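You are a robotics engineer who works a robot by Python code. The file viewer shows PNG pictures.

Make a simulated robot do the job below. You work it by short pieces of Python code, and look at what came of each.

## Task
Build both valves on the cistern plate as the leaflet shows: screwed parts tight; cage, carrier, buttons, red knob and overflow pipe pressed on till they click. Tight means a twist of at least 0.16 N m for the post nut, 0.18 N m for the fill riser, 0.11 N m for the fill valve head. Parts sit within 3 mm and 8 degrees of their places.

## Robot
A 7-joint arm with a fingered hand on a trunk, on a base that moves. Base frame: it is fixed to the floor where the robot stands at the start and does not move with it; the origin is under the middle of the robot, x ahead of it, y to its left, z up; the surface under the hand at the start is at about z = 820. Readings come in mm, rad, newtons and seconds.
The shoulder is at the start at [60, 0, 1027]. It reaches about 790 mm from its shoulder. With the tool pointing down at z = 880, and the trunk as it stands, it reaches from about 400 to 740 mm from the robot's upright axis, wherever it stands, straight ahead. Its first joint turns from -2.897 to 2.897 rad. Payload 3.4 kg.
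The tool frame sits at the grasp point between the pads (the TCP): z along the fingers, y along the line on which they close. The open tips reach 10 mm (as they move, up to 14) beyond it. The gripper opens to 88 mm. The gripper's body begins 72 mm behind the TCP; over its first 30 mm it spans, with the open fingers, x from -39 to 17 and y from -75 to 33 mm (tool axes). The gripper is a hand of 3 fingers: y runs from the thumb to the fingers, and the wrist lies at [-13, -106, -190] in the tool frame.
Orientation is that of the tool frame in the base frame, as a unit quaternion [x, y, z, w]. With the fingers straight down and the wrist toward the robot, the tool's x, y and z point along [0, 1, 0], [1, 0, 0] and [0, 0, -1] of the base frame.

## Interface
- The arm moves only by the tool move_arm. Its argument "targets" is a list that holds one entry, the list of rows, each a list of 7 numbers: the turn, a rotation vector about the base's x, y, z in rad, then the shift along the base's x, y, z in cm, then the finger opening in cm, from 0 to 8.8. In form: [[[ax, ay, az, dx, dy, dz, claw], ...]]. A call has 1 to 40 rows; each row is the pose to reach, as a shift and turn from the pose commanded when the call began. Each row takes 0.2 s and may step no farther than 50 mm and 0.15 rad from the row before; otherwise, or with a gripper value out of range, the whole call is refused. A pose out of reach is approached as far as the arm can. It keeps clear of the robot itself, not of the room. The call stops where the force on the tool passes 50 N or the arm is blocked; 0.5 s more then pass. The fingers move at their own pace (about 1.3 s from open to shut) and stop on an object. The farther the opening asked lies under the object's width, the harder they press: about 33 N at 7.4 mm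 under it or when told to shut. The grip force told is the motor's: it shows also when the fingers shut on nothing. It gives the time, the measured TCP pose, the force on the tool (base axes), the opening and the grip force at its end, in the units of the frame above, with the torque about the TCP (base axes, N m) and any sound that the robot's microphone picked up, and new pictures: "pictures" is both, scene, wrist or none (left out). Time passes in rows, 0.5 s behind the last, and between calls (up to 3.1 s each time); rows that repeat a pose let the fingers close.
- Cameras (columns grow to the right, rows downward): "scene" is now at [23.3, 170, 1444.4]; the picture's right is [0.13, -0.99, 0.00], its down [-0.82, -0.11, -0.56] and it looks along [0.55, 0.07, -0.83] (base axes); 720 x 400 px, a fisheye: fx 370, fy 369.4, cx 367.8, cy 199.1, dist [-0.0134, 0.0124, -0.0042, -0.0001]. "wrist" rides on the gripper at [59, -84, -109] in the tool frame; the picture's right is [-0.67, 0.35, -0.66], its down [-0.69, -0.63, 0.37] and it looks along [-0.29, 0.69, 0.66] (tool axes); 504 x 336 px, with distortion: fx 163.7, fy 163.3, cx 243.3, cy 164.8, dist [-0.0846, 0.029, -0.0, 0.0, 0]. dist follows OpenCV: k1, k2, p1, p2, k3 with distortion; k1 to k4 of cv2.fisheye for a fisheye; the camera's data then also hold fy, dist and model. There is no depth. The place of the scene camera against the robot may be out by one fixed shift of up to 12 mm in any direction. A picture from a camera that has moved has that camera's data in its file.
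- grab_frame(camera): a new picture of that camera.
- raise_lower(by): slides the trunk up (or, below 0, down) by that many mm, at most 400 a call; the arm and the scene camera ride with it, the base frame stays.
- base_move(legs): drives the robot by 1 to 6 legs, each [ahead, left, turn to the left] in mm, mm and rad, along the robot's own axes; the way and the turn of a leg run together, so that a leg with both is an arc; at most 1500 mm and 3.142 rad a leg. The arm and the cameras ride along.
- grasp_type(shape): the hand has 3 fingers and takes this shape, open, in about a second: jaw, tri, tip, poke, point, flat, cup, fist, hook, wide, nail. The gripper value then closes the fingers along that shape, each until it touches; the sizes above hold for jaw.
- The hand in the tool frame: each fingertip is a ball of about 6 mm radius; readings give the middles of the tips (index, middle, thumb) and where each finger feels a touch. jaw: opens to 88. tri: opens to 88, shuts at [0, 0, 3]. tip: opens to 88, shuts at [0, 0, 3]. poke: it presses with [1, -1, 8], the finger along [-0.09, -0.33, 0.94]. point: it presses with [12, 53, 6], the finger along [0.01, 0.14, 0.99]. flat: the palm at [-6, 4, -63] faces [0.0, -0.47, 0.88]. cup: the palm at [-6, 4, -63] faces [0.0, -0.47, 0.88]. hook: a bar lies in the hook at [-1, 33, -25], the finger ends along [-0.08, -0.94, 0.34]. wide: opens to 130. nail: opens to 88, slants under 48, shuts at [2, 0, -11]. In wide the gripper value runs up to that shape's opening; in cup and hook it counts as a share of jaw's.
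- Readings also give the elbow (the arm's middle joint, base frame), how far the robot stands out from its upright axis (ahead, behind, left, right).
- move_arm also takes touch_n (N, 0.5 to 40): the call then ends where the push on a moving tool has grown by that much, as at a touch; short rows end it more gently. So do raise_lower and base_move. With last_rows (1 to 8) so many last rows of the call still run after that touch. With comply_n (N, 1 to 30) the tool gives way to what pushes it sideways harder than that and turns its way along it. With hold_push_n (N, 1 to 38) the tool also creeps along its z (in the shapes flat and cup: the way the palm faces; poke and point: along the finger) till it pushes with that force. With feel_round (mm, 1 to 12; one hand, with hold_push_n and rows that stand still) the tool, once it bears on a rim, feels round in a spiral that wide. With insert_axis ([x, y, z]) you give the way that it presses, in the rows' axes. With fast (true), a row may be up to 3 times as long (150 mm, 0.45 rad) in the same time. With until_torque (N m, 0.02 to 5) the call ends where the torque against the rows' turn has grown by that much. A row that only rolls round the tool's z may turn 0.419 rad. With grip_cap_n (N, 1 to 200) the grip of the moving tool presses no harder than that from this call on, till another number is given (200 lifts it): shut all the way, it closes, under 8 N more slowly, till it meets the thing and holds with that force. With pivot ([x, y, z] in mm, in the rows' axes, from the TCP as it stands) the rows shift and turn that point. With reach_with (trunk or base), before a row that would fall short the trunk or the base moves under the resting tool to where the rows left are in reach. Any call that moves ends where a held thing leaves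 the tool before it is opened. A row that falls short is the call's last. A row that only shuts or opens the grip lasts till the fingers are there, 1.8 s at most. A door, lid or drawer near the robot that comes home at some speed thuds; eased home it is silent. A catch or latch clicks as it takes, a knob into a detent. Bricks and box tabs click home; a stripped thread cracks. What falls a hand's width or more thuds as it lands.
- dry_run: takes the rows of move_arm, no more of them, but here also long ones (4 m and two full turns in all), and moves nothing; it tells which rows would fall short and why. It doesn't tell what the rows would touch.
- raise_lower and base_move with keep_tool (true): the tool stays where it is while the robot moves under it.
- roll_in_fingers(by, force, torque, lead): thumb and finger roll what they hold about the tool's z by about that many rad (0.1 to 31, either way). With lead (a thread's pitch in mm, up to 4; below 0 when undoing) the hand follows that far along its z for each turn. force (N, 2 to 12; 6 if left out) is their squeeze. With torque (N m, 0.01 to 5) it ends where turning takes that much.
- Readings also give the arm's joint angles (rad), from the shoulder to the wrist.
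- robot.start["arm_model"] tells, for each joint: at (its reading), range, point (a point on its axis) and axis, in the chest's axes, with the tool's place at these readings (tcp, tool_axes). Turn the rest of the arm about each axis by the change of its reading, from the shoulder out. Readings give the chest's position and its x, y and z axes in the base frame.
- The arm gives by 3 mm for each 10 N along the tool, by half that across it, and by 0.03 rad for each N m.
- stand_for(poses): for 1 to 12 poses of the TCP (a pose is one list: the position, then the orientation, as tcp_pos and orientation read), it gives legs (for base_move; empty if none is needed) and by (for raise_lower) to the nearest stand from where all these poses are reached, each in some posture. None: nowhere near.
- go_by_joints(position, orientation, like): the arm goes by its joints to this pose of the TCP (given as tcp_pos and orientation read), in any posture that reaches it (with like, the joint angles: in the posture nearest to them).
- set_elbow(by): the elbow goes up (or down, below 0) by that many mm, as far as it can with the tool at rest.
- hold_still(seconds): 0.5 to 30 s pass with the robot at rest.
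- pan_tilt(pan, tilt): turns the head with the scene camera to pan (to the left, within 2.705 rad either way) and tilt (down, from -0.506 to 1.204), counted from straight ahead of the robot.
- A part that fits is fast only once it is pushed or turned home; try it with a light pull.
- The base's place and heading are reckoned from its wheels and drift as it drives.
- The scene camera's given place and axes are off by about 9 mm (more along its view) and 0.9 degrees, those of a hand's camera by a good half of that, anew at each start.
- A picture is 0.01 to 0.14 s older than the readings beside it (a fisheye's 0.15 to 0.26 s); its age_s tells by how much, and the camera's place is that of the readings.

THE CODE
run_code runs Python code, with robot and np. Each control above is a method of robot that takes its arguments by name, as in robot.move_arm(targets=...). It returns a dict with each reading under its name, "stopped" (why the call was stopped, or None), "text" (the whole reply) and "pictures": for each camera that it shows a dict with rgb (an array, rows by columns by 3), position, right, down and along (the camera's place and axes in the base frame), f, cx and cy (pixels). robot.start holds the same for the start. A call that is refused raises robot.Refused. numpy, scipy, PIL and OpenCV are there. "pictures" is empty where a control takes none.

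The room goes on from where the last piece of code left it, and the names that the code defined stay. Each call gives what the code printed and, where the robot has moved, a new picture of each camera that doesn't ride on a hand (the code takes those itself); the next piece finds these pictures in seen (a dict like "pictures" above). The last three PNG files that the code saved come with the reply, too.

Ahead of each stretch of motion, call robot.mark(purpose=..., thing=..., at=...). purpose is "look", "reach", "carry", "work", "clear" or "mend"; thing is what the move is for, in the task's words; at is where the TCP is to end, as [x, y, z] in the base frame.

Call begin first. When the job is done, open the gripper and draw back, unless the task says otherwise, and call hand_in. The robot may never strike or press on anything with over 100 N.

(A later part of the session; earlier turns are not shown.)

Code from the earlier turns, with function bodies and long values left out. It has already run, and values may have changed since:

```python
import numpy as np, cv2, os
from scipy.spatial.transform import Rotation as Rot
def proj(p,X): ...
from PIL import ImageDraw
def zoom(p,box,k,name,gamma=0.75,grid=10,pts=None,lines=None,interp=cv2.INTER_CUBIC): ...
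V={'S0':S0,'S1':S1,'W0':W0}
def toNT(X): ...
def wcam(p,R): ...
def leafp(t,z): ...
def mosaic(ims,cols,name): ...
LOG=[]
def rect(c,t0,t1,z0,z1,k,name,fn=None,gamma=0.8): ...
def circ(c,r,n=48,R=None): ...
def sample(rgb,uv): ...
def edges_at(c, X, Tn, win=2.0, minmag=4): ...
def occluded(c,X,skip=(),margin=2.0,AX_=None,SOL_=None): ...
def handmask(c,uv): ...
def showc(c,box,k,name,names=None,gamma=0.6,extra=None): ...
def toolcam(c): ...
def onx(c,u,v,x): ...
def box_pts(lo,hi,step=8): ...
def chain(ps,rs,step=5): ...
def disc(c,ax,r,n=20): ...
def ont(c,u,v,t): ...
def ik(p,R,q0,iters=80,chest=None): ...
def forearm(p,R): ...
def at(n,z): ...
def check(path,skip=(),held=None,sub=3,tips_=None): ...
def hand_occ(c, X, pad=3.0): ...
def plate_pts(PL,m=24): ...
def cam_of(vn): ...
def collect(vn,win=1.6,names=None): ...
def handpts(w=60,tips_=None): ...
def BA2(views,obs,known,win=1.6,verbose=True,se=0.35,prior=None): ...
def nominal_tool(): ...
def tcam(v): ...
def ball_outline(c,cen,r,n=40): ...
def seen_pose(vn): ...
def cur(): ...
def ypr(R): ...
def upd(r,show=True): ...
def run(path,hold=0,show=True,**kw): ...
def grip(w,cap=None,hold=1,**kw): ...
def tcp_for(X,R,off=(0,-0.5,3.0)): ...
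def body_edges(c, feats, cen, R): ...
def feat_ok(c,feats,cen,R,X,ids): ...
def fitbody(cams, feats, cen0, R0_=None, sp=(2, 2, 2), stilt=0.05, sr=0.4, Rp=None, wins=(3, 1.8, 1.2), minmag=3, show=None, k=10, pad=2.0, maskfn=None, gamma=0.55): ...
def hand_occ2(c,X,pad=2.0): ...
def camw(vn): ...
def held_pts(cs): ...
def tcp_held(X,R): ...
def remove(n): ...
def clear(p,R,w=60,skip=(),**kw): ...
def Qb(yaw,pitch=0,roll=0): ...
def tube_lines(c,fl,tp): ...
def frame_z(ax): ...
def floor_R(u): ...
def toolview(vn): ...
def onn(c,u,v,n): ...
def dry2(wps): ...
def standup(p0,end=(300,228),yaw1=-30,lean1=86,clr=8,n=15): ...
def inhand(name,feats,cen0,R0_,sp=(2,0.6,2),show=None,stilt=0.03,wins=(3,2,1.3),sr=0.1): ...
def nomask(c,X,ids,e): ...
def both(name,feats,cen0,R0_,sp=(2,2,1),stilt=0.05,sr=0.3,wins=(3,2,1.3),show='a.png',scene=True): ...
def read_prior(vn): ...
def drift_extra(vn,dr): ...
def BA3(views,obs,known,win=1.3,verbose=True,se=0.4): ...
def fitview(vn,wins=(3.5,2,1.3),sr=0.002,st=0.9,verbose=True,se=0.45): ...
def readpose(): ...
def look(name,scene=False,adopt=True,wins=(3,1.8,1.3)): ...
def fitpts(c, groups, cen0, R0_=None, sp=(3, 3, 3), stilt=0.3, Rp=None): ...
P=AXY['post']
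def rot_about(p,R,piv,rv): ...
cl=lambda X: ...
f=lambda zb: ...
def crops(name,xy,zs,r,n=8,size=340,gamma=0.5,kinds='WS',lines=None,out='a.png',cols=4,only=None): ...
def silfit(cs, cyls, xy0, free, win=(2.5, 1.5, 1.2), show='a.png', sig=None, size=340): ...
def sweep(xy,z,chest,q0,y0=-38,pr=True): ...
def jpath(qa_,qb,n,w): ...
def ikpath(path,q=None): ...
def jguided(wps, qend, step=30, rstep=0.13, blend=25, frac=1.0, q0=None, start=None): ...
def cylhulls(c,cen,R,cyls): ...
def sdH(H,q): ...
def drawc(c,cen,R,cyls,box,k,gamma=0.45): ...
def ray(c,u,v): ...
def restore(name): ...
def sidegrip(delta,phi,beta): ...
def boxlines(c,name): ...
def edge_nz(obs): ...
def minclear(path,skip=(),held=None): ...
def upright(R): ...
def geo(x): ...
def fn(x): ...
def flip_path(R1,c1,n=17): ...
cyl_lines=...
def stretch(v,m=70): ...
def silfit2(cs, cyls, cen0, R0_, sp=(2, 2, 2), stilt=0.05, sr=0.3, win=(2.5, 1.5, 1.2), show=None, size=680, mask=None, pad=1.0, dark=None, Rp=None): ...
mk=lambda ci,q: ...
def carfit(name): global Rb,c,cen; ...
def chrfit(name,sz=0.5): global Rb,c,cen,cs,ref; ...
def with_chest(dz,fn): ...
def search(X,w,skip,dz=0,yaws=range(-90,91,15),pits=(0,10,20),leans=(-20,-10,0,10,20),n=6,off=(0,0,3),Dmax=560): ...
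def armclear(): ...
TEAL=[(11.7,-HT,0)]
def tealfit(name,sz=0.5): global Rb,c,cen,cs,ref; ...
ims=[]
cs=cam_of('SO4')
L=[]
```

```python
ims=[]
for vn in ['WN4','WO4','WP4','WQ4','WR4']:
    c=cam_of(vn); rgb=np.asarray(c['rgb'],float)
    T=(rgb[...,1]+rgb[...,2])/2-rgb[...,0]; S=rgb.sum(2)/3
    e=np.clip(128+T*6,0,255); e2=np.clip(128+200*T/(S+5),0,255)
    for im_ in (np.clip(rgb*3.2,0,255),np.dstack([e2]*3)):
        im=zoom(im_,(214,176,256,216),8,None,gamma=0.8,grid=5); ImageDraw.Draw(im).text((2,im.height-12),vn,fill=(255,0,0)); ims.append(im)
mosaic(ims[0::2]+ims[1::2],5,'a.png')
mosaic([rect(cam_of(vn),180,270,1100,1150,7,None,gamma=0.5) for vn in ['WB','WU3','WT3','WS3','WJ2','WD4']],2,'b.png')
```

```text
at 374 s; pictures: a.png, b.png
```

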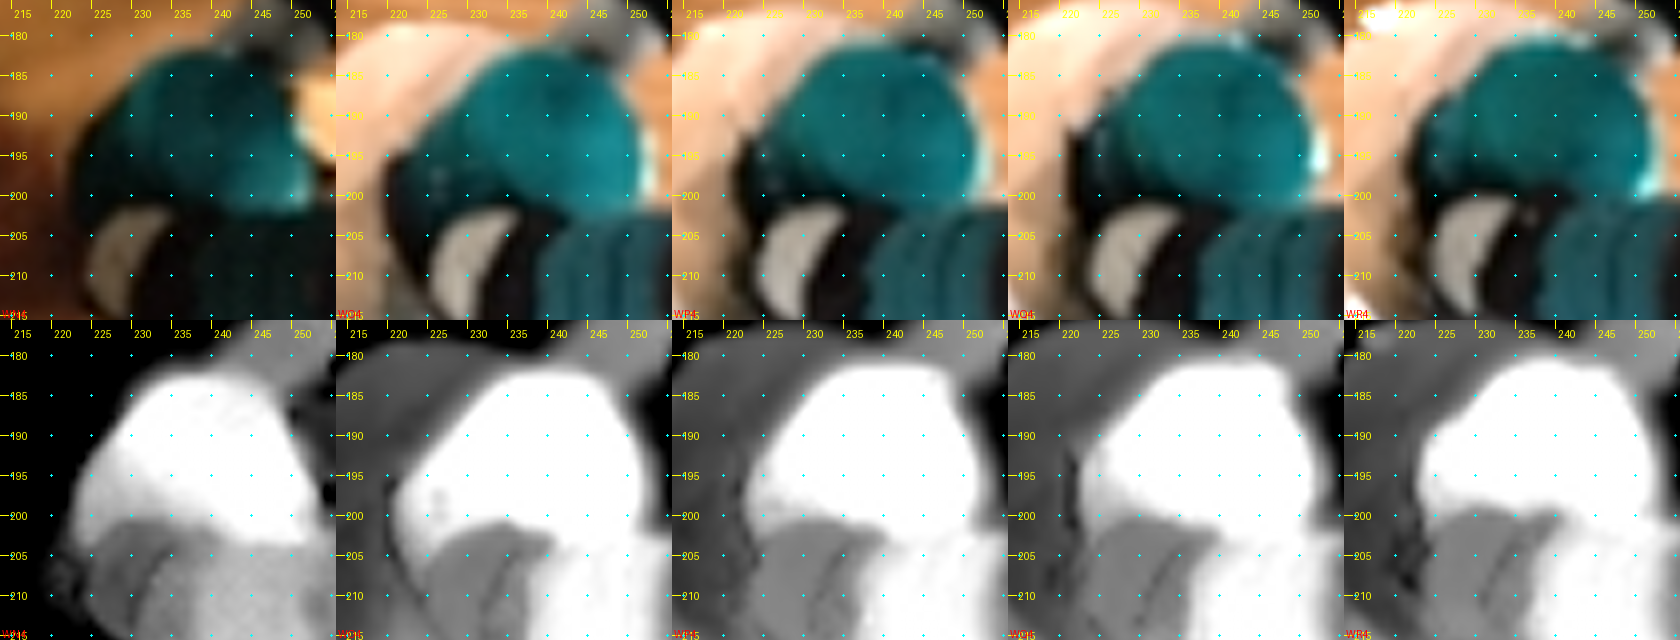

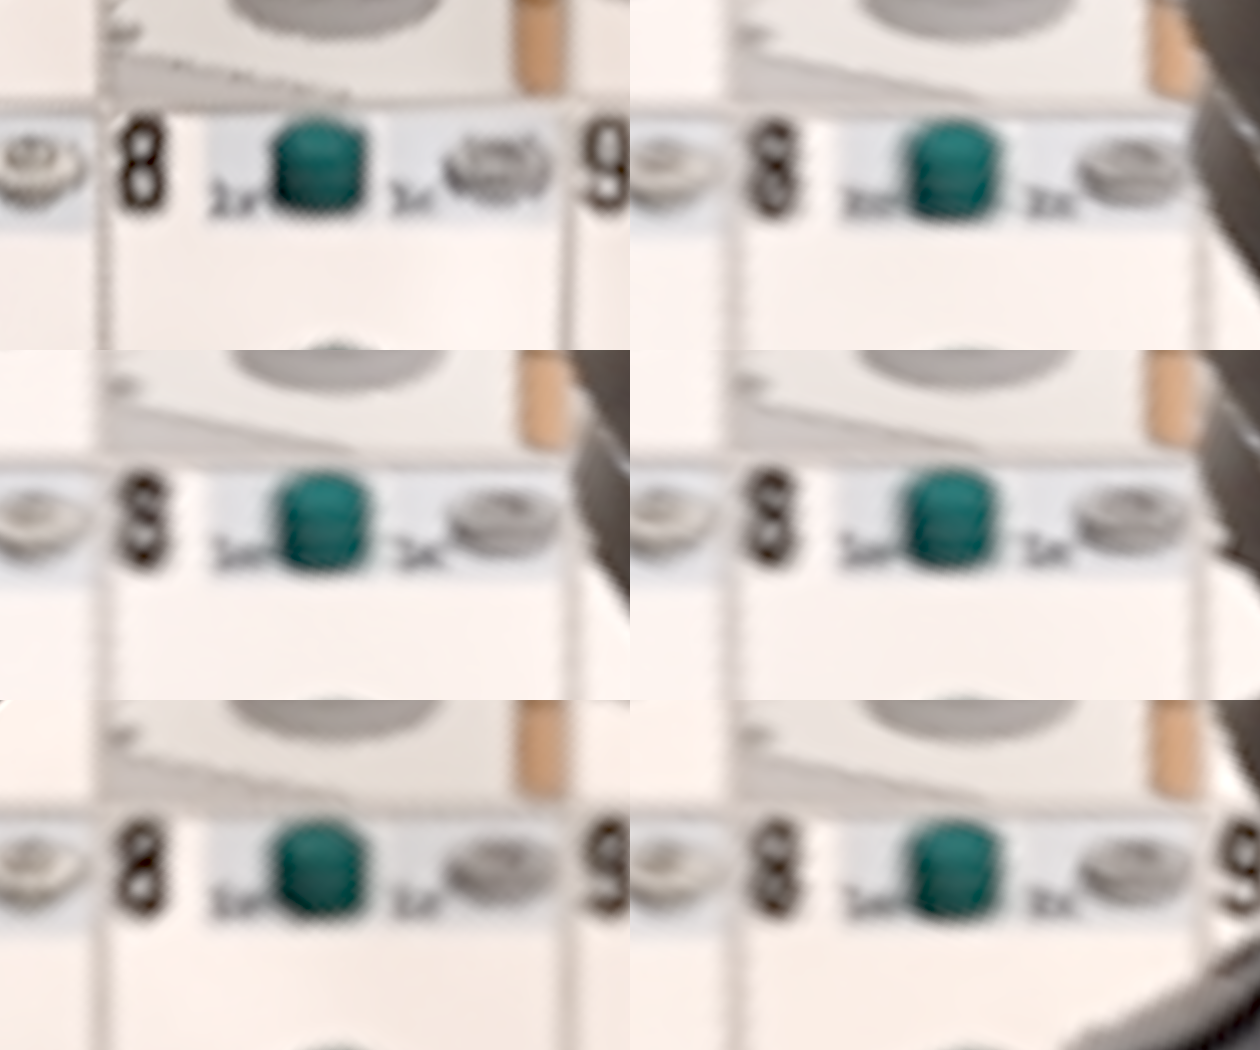

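```python
Fs=[];Ts=[]
for i in range(4):
    r=robot.hold_still(seconds=0.8); upd(r,False); Fs.append(r['ft_force']); Ts.append(r['wrist_torque']); print(r['ft_force'],r['wrist_torque'],r['tcp_pos'],r.get('touch'),r['fingertips'])
print(r['text'])
T0=np.array([r_['wrist_torque'] for r_ in LOG if r_.get('clock',0)>355 and r_['clock']<370]); print(T0.mean(0),T0.std(0))
```

```text
[-1.8, 2.0, 3.2] [-0.03, -0.03, 0.04] [431.0, 254.8, 1032.8] [[0.3, 11.4, 3.4], None, [1.0, -12.2, 2.4]] [[-0.1, 14.5, 2.9], [-8.0, -1.9, -49.1], [0.5, -16.1, 2.7]]
[-2.6, 1.7, 3.7] [0.0, -0.06, 0.0] [431.0, 255.0, 1032.9] [[0.0, 11.4, 3.1], None, [0.0, -13.3, 2.0]] [[-0.1, 14.5, 2.9], [-8.0, -1.9, -49.1], [-0.2, -16.4, 1.6]]
[-1.2, 2.4, 4.8] [-0.02, -0.03, 0.01] [431.0, 255.0, 1032.9] [[0.4, 10.7, 2.9], None, [-0.8, -12.8, 1.8]] [[-0.1, 14.5, 2.9], [-8.0, -1.9, -49.1], [-0.2, -16.4, 1.6]]
[-2.3, 2.0, 3.6] [0.03, 0.0, -0.04] [431.0, 255.0, 1032.9] [[0.0, 10.9, 2.5], None, [0.0, -12.9, 1.9]] [[-0.1, 14.5, 2.9], [-8.0, -1.9, -49.1], [-0.2, -16.4, 1.6]]
clock: 377.6
tcp_pos: [431.0, 255.0, 1032.9]
orientation: [0.84, 0.531, 0.098, -0.062]
ft_force: [-2.3, 2.0, 3.6]
mean force: [-1.62, 1.59, 4.26]
wrist_torque: [0.03, 0.0, -0.04]
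width: 16.4
grasp_force: 21.8
shape: tip
fingertips: [[-0.1, 14.5, 2.9], [-8.0, -1.9, -49.1], [-0.2, -16.4, 1.6]]
touch: [[0.0, 10.9, 2.5], -, [0.0, -12.9, 1.9]]
joint angles: [0.976, -0.436, 1.679, 2.115, -0.197, 0.559, 1.473]
elbow: [68.8, 115.1, 1345.1]
trunk travel left (down, up): [-585.0, 5.0]
robot x, y, heading: [40.8, 1.8, -0.002]
stands out: [426.0, 265.0, 343.0, 263.0]
chest position: [36.9, 2.1, 1111.7]
chest axes: [[1.0, -0.0044, 0.0012], [0.0044, 1.0, -0.0011], [-0.0012, 0.0011, 1.0]]
head pan, tilt: [0.199, 0.922]
[ 0.00375  0.00375 -0.015  ] [0.01653595 0.02496873 0.01802776]
at 378 s; pictures: scene
```

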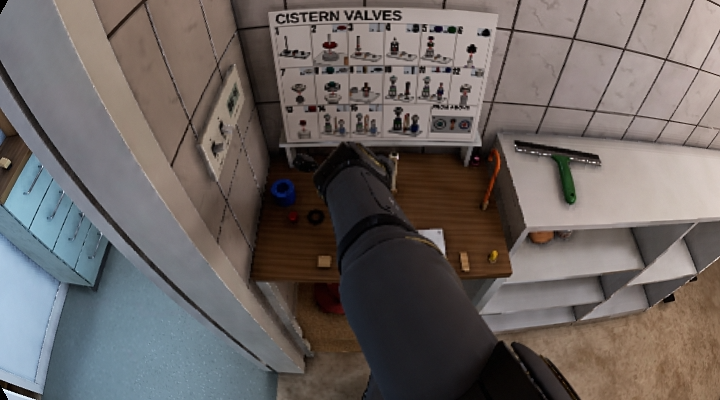

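```python
p,R=cur()
d=np.array([-1.0,0.8,0])
robot.mark(purpose='mend',thing='teal button',at=list(p+d+[0,0,6]))
r=run([(p+d*0.3+[0,0,3],R,11),(p+d+[0,0,6],R,11)],hold=1,grip_cap_n=6)
tealfit('S4')
zoom(cam_of('WS4'),(214,176,256,216),20,'c.png',gamma=0.5,grid=5)
```

```text
t 378.9 stop: None | tcp [ 430.51542556  255.40187517 1036.5       ] ypr [-38.03   0.13  13.12] F [0.8, 0.0, 0.4] T [0.03, 0.01, -0.02] w 18.0 g 6.3
   > touch: [[-0.2, 11.5, 3.8], -, [-0.1, -11.8, 2.1]]
   > joints allow a turn about the tool's z of: [0.0, -0.698]
   q [0.944, -0.431, 1.653, 2.114, -0.201, 0.576, 1.473] chest z 1112.1 tips [[0.5, 14.7, 3.2], [-8.0, -1.9, -49.1], [-1.0, -16.7, 3.4]]
   read-est [-0.7 -1.5 -1.1] [-0.0036  0.0096  0.0016]
  WS4 n 170 9 mad 0.23 rot [ 0.0003 -0.0006 -0.0004] tr [ 0.4  0.9 -0.7] [0.47 0.49 0.33]
  seen [ 430.6  256.6 1036. ] [-38.11   0.04  13.15] seen-est [-0.59 -0.28 -1.58] [-0.0036  0.008   0.0003] seen-read [ 0.1  1.2 -0.5]
  n [35] cen [ 429.49  257.25 1038.15] axis [-0.03  -0.025  0.999] dr 0.5 sd [0.42 0.41 0.54 0.03 0.03 0.2 ] mad 0.34
  top [  -2.43    1.11 1038.15] bottom [  -1.85    1.42 1021.56] in tool [ 0.58 -1.3  -2.03] [ 0.193 -0.017 -0.981]
at 379 s; pictures: scene, a.png, b.png, c.png
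```

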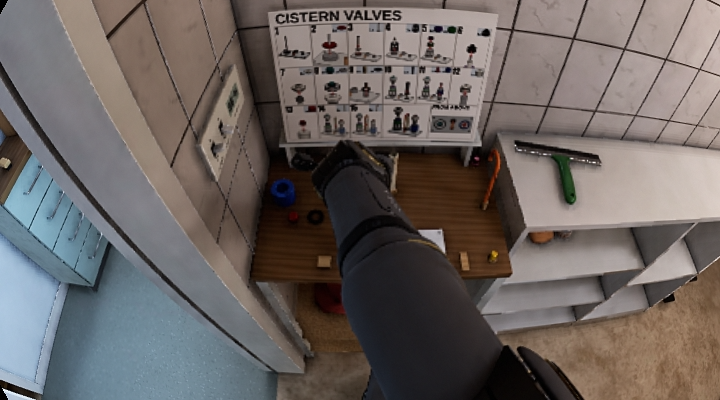

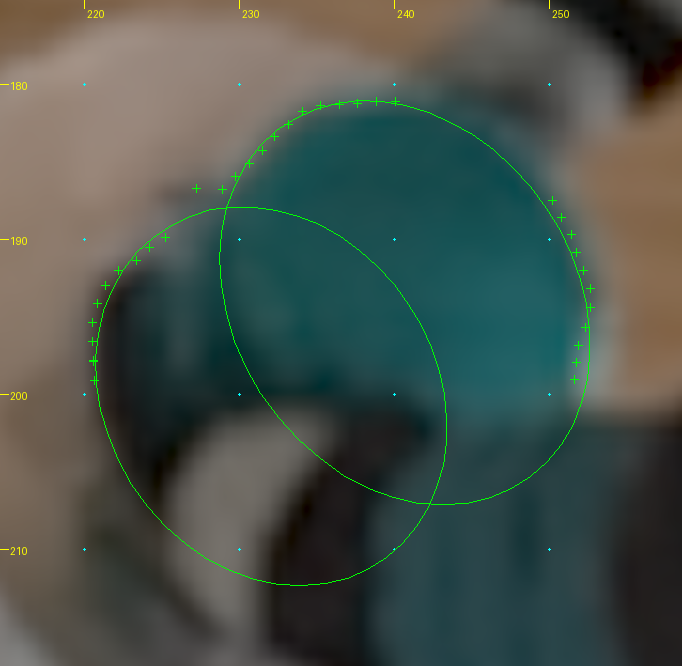

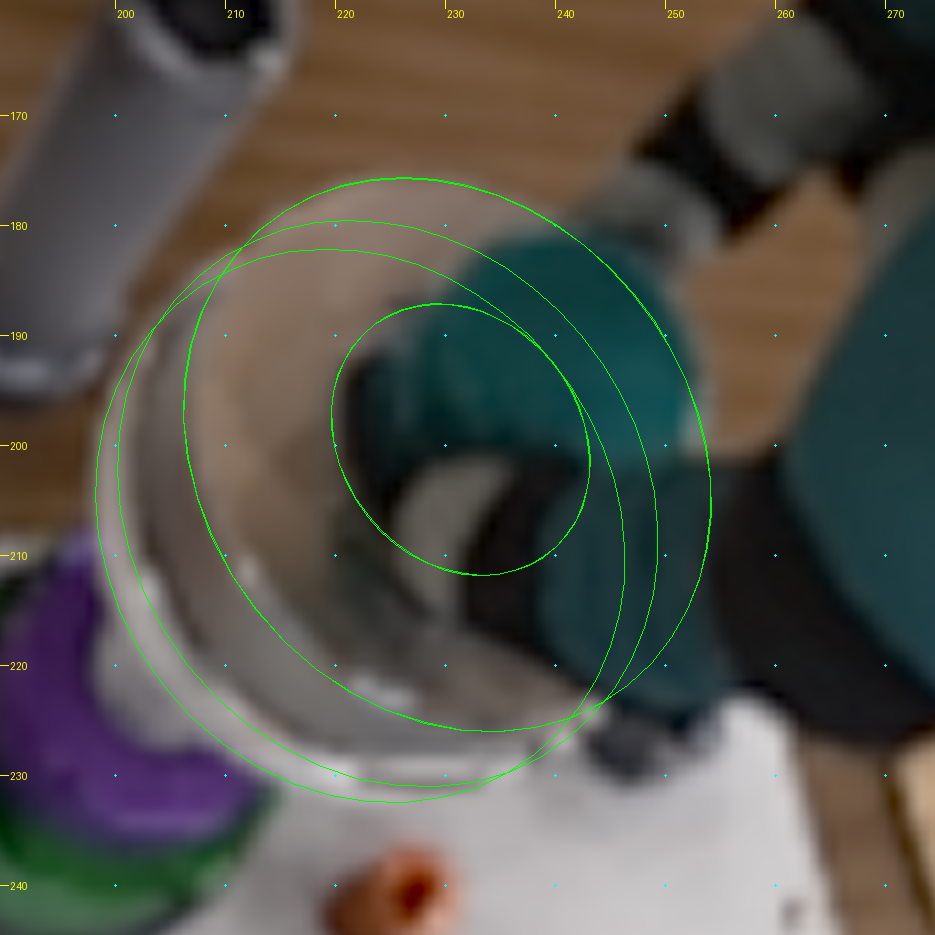

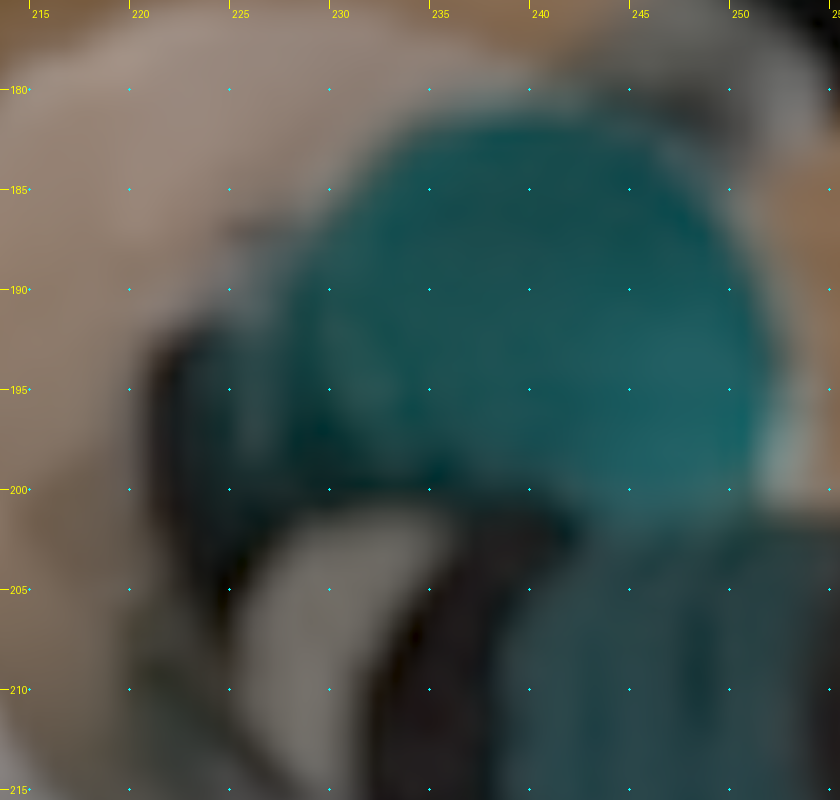

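```python
def tealmap(c):
    rgb=np.asarray(c['rgb'],float); T=(rgb[...,1]+rgb[...,2])/2-rgb[...,0]; S=rgb.sum(2)/3
    return T/(S+4)
ims=[]
for vn in ['WO4','WP4','WQ4','WR4','WS4']:
    c=camw(vn); m=tealmap(c); e=np.clip(100+170*m,0,255)
    im=zoom(np.dstack([e]*3),(214,176,256,216),11,None,gamma=1,grid=5,lines=cyl_lines(c,np.r_[P,1005.4],Rot.identity(),[(12.8,12.7,12.8)])); ImageDraw.Draw(im).text((2,im.height-12),vn,fill=(255,0,0)); ims.append(im)
    print(vn,[ (m[197,x]).round(2) for x in range(218,228)],[int(np.asarray(c['rgb'])[197,x].mean()) for x in range(217,228)])
mosaic(ims,3,'a.png')
for vn in ['WO4','WP4','WQ4','WR4','WS4']:
    c=camw(vn)
    cen,Rb=fitbody([c],[('rim',0,26,'all'),('rim',-19.5,27.8,'near'),('rim',-12.8,27.8,'near')][:1],np.r_[P,1018.2],sp=(1.5,1.5,0.05),stilt=0.003,sr=0.5,show='b.png',maskfn=lambda c,X,ids,e:(proj(c,X)[:,0]<238)&(proj(c,X)[:,1]<222))
    print(vn,toNT(cen-[*P,0]).round(2))
```

```text
WO4 [np.float64(-0.38), np.float64(-0.4), np.float64(-0.52), np.float64(-0.23), np.float64(0.26), np.float64(0.5), np.float64(0.63), np.float64(0.65), np.float64(0.51), np.float64(0.55)] [52, 47, 31, 10, 4, 5, 7, 9, 10, 15, 13]
WP4 [np.float64(-0.43), np.float64(-0.41), np.float64(-0.37), np.float64(-0.44), np.float64(-0.47), np.float64(0.03), np.float64(0.33), np.float64(0.47), np.float64(0.5), np.float64(0.57)] [48, 42, 38, 33, 15, 2, 1, 3, 5, 7, 6]
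WQ4 [np.float64(-0.42), np.float64(-0.4), np.float64(-0.36), np.float64(-0.5), np.float64(-0.41), np.float64(0.15), np.float64(0.28), np.float64(0.28), np.float64(0.37), np.float64(0.43)] [50, 43, 39, 33, 11, 2, 2, 4, 8, 6, 5]
WR4 [np.float64(-0.43), np.float64(-0.41), np.float64(-0.39), np.float64(-0.45), np.float64(-0.45), np.float64(0.12), np.float64(0.46), np.float64(0.51), np.float64(0.51), np.float64(0.56)] [50, 44, 40, 33, 16, 4, 1, 4, 8, 10, 8]
WS4 [np.float64(-0.35), np.float64(-0.29), np.float64(-0.21), np.float64(-0.17), np.float64(0.09), np.float64(0.31), np.float64(0.56), np.float64(0.66), np.float64(0.5), np.float64(0.62)] [53, 48, 41, 29, 9, 3, 4, 5, 7, 14, 12]
  fit n [25] mad 0.28 cen [ 433.17  256.36 1018.2 ] [0.16 0.35 0.05] tilt deg(x,y) [0. 0.] [0.2 0.2] dr [-0.85]
WO4 [   0.97   -0.56 1018.2 ]
  fit n [29] mad 0.41 cen [ 432.8   257.46 1018.2 ] [0.15 0.38 0.05] tilt deg(x,y) [0. 0.] [0.2 0.2] dr [-1.12]
WP4 [   0.85    0.58 1018.2 ]
  fit n [30] mad 0.32 cen [ 433.08  257.01 1018.2 ] [0.16 0.31 0.05] tilt deg(x,y) [0. 0.] [0.2 0.2] dr [-0.77]
WQ4 [   1.02    0.09 1018.2 ]
  fit n [31] mad 0.21 cen [ 433.53  257.73 1018.2 ] [0.13 0.27 0.05] tilt deg(x,y) [0. 0.] [0.2 0.2] dr [-1.13]
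WR4 [   1.62    0.69 1018.2 ]
  fit n [29] mad 0.2 cen [ 433.16  256.89 1018.2 ] [0.13 0.27 0.05] tilt deg(x,y) [0. 0.] [0.2 0.2] dr [-0.77]
WS4 [   1.07   -0.05 1018.2 ]
at 379 s; pictures: a.png, b.png
```

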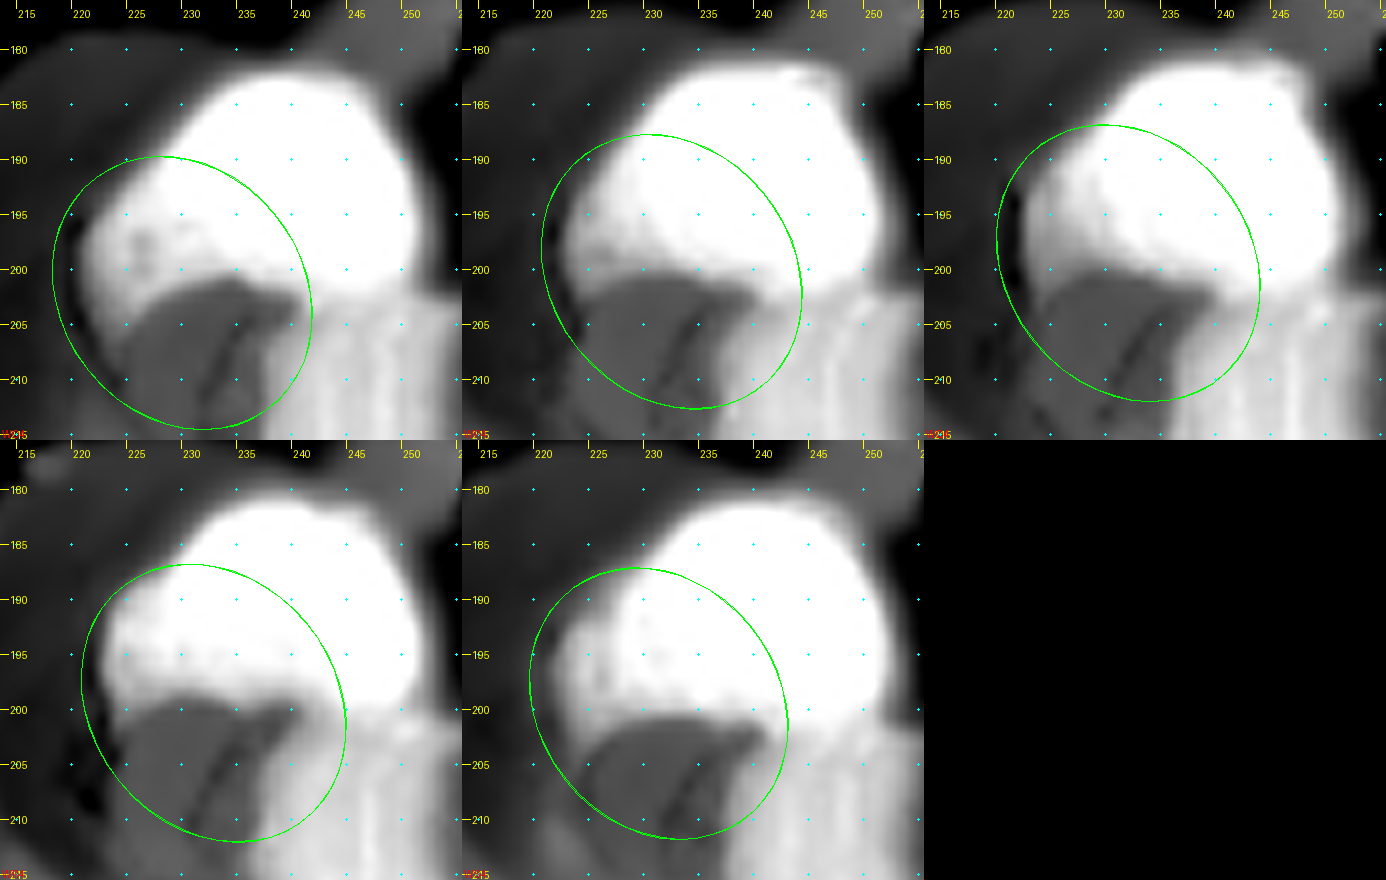

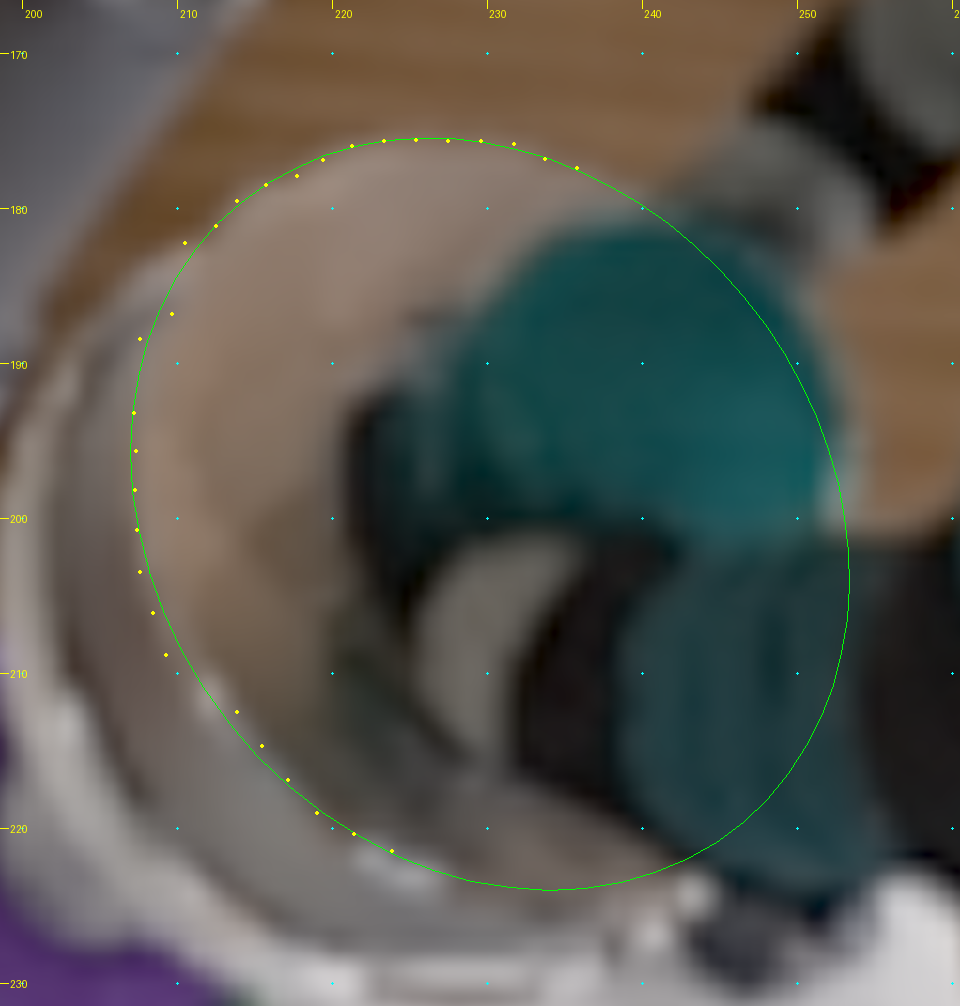

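```python
p,R=cur()
d=np.array([0.2,0,0])
robot.mark(purpose='work',thing='teal button',at=list(p+d+[0,0,-10]))
path=[(p+d+[0,0,-z],R,11) for z in [1.5,3,4.2,5.4,6.6,7.8,9,10.2,11.4]]
r=run(path,touch_n=3.5)
r=robot.hold_still(seconds=0.8); upd(r)
tealfit('T4')
```

```text
t 380.7 stop: stopped in row 7: the force on the tool changed by as much as was asked; the commanded pose now lies on the row's line, as far along as the tool got | tcp [ 431.21542556  256.60187517 1030.4       ] ypr [-38.03   0.13  13.12] F [-0.3, -0.6, 1.7] T [0.01, 0.04, 0.01] w 17.6 g 6.2
   > touch: [[1.0, 11.7, 3.3], -, [-0.8, -13.1, 3.8]]
   > joints allow a turn about the tool's z of: [0.0, -0.698]
   > stopped in row 7: the force on the tool changed by as much as was asked; the commanded pose now lies on the row's line, as far along as the tool got
   q [0.972, -0.44, 1.679, 2.119, -0.192, 0.56, 1.473] chest z 1112.1 tips [[1.7, 16.3, 3.4], [-8.0, -1.9, -49.1], [0.2, -16.1, 3.8]]
t 381.5 stop: None | tcp [ 431.21542556  256.70187517 1030.5       ] ypr [-38.03   0.13  13.12] F [-0.1, 0.2, 1.3] T [0.0, 0.02, 0.02] w 17.6 g 6.1
   > mean force: [-0.57, -0.13, 1.17]
   > touch: [[0.5, 12.5, 3.6], -, [-0.5, -12.2, 3.8]]
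   q [0.97, -0.44, 1.679, 2.119, -0.192, 0.559, 1.473] chest z 1112.1 tips [[1.7, 16.3, 3.4], [-8.0, -1.9, -49.1], [0.2, -16.1, 3.8]]
  WT4 n 171 9 mad 0.23 rot [ 0.0006 -0.0014 -0.0006] tr [ 0.3  0.6 -0.3] [0.47 0.48 0.32]
  seen [ 430.9  256.7 1030.6] [-38.13   0.05  13.15] seen-est [-0.29  0.11  0.17] [-0.0001 -0.0014 -0.0016] seen-read [-0.3  0.   0.1]
  n [32] cen [ 432.23  257.38 1032.45] axis [-0.022  0.001  1.   ] dr -0.44 sd [0.39 0.35 0.49 0.03 0.02 0.12] mad 0.18
  top [   0.28    0.64 1032.45] bottom [   0.63    0.54 1015.85] in tool [ 1.56  0.89 -1.56] [ 0.219 -0.022 -0.975]
at 382 s; pictures: scene, a.png, b.png
```

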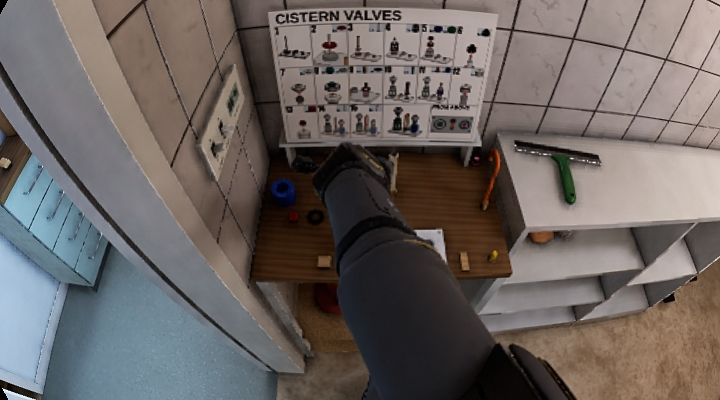

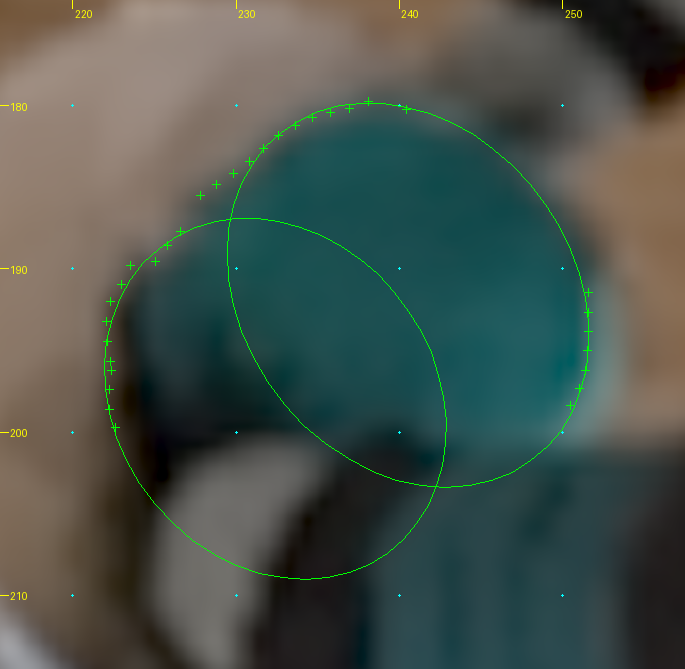

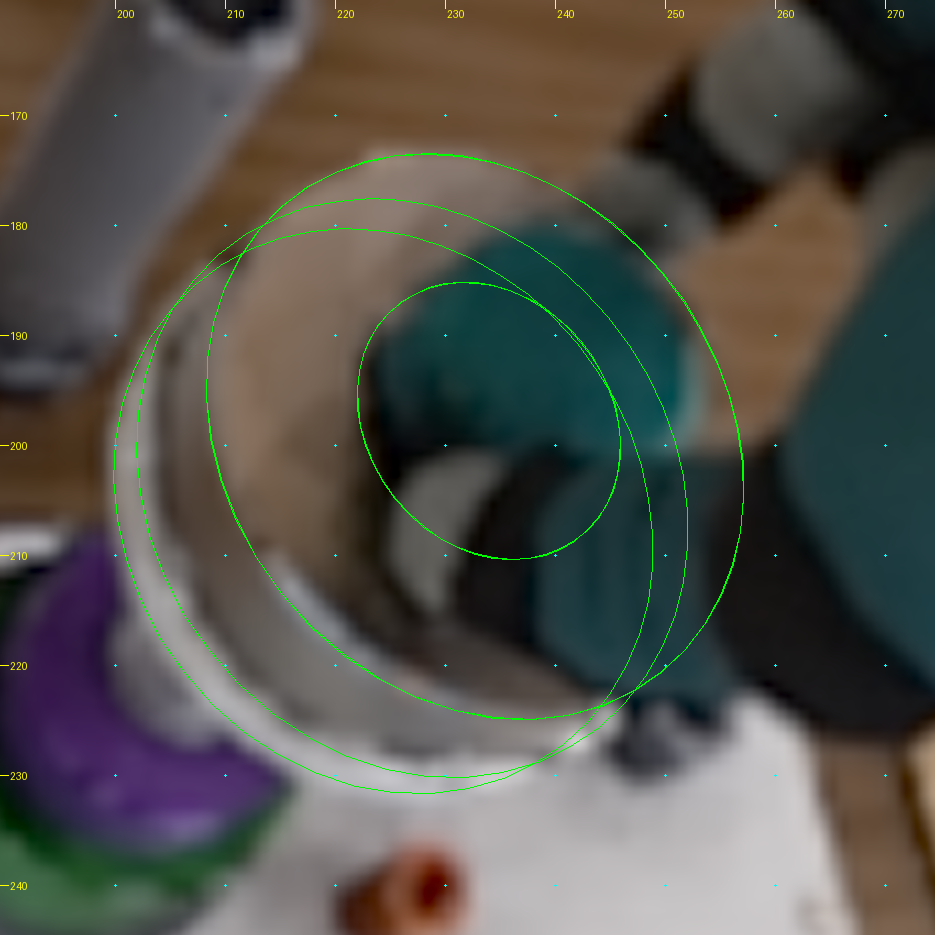

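```python
p,R=cur()
d=np.array([0.2,0.2,0])
robot.mark(purpose='work',thing='teal button',at=list(p+d+[0,0,-6]))
path=[(p+d,R,11)]+[(p+d+[0,0,-z],R,11) for z in [1.5,3,4.5,6,7.5,9,10.5,12]]
r=run(path,touch_n=15,grip_cap_n=18)
r=robot.hold_still(seconds=0.5); upd(r)
tealfit('U4',sz=1.0)
```

```text
t 383.5 stop: stopped in row 7: the force on the tool changed by as much as was asked; the commanded pose now lies on the row's line, as far along as the tool got | tcp [ 431.91542556  256.80187517 1031.3       ] ypr [-38.04   0.03  13.06] F [-2.0, -0.4, 2.3] T [0.04, 0.02, -0.01] w 16.3 g 18.4
   > touch: [[-0.2, 12.5, 3.5], -, [1.5, -11.9, 3.0]]
   > joints allow a turn about the tool's z of: [0.0, -0.698]
   > stopped in row 7: the force on the tool changed by as much as was asked; the commanded pose now lies on the row's line, as far along as the tool got
   q [0.981, -0.443, 1.686, 2.115, -0.187, 0.559, 1.468] chest z 1111.8 tips [[0.1, 15.0, 3.7], [-6.7, -2.1, -50.0], [1.0, -15.9, 1.4]]
t 384.1 stop: None | tcp [ 431.91542556  256.70187517 1031.4       ] ypr [-38.03   0.13  13.12] F [-1.7, 0.4, 2.2] T [0.03, 0.05, -0.02] w 16.1 g 18.3
   > mean force: [-1.65, 0.01, 1.76]
   > touch: [[-0.5, 12.3, 4.1], -, [1.5, -12.5, 2.3]]
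   q [0.979, -0.443, 1.684, 2.115, -0.187, 0.557, 1.47] chest z 1112.1 tips [[1.5, 15.2, 3.0], [-6.7, -2.1, -50.0], [1.7, -15.8, 3.3]]
  WU4 n 172 9 mad 0.19 rot [ 0.0001 -0.0006 -0.0004] tr [ 0.4  0.2 -1. ] [0.46 0.47 0.32]
  seen [ 432.   256.8 1030.3] [-38.09   0.06  13.14] seen-est [ 0.07 -0.03 -0.99] [ 0.0015 -0.0001 -0.0008] seen-read [ 0.1  0.1 -1.1]
  n [35] cen [ 433.11  257.52 1031.89] axis [-0.127  0.05   0.991] dr -0.38 sd [0.8  0.74 0.97 0.07 0.03 0.21] mad 0.18
  top [   1.17    0.58 1031.89] bottom [   3.04   -0.69 1015.44] in tool [ 1.49  0.7  -1.27] [ 0.216 -0.137 -0.967]
at 384 s; pictures: scene, a.png, b.png
```

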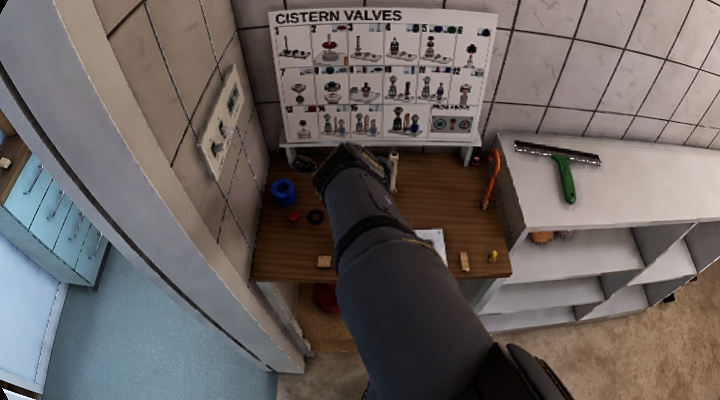

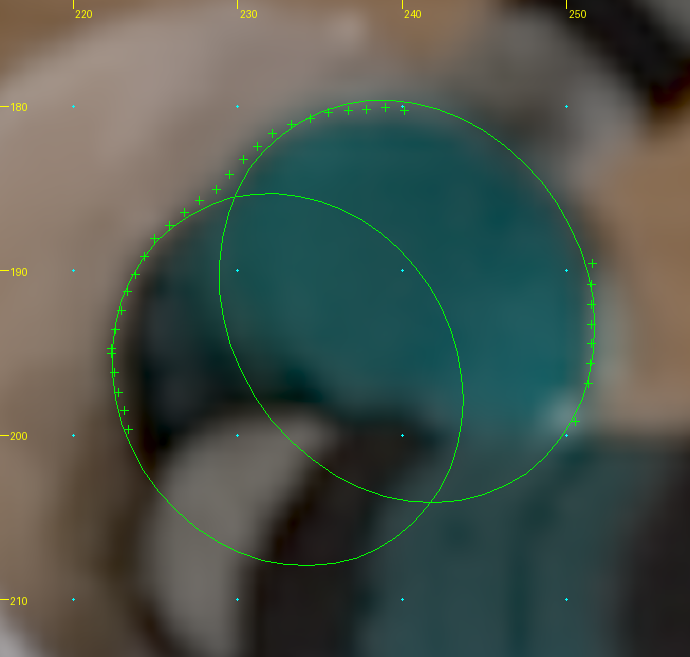

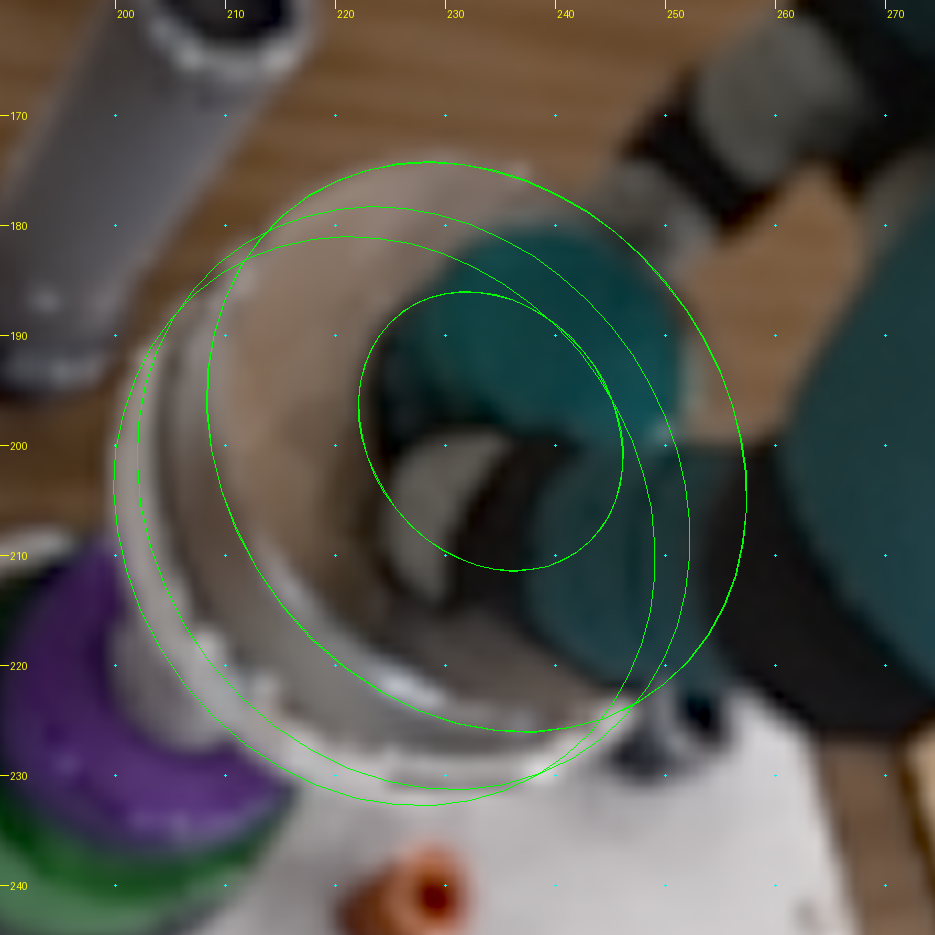

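```python
def bestleaf(t0,t1,z0,z1,n=8,k=7,out='a.png',cols=4,gamma=0.7):
    L=[]
    for vn in V:
        try: c=cam_of(vn)
        except Exception: continue
        X=np.array([leafp(t,z) for t,z in [(t1,z0),(t0,z0),(t0,z1),(t1,z1)]])
        d=(X-c['position'])@c['along']
        if d.min()<20 or (d/np.linalg.norm(X-c['position'],axis=1)).min()<0.45: continue
        uv=proj(c,X)
        if uv.min()<0 or uv[:,0].max()>c['rgb'].shape[1] or uv[:,1].max()>c['rgb'].shape[0]: continue
        im=np.asarray(c['rgb']); m=uv.mean(0).astype(int)
        if np.percentile(im[max(0,m[1]-8):m[1]+8,max(0,m[0]-8):m[0]+8].mean(2),80)<70: continue
        L.append((cv2.contourArea(uv.astype(np.float32)),vn))
    L.sort(reverse=True); print(L[:n])
    mosaic([rect(cam_of(vn),t0,t1,z0,z1,k,None,gamma=gamma) for a,vn in L[:n]],cols,out)
bestleaf(25,125,955,1050,n=6,k=5,cols=3,out='a.png')
bestleaf(105,265,955,1050,n=4,k=5,cols=2,out='b.png')
mosaic([rect(cam_of(vn),190,260,1040,1110,10,None,gamma=0.7) for vn in ['WB','WC','WJ2','WU3']],2,'c.png')
```

```text
[(8232.442062039394, 'WL3'), (8158.672464967938, 'WM3'), (7088.258955448167, 'WK3'), (5823.971790661104, 'WU3'), (5750.296719588339, 'WT3'), (5554.969795336714, 'WS3')]
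[(9571.759599799101, 'WW2'), (8882.642205320451, 'WN2'), (8735.895964447845, 'WK3'), (8469.59685712654, 'WQ2')]
at 384 s; pictures: a.png, b.png, c.png
```

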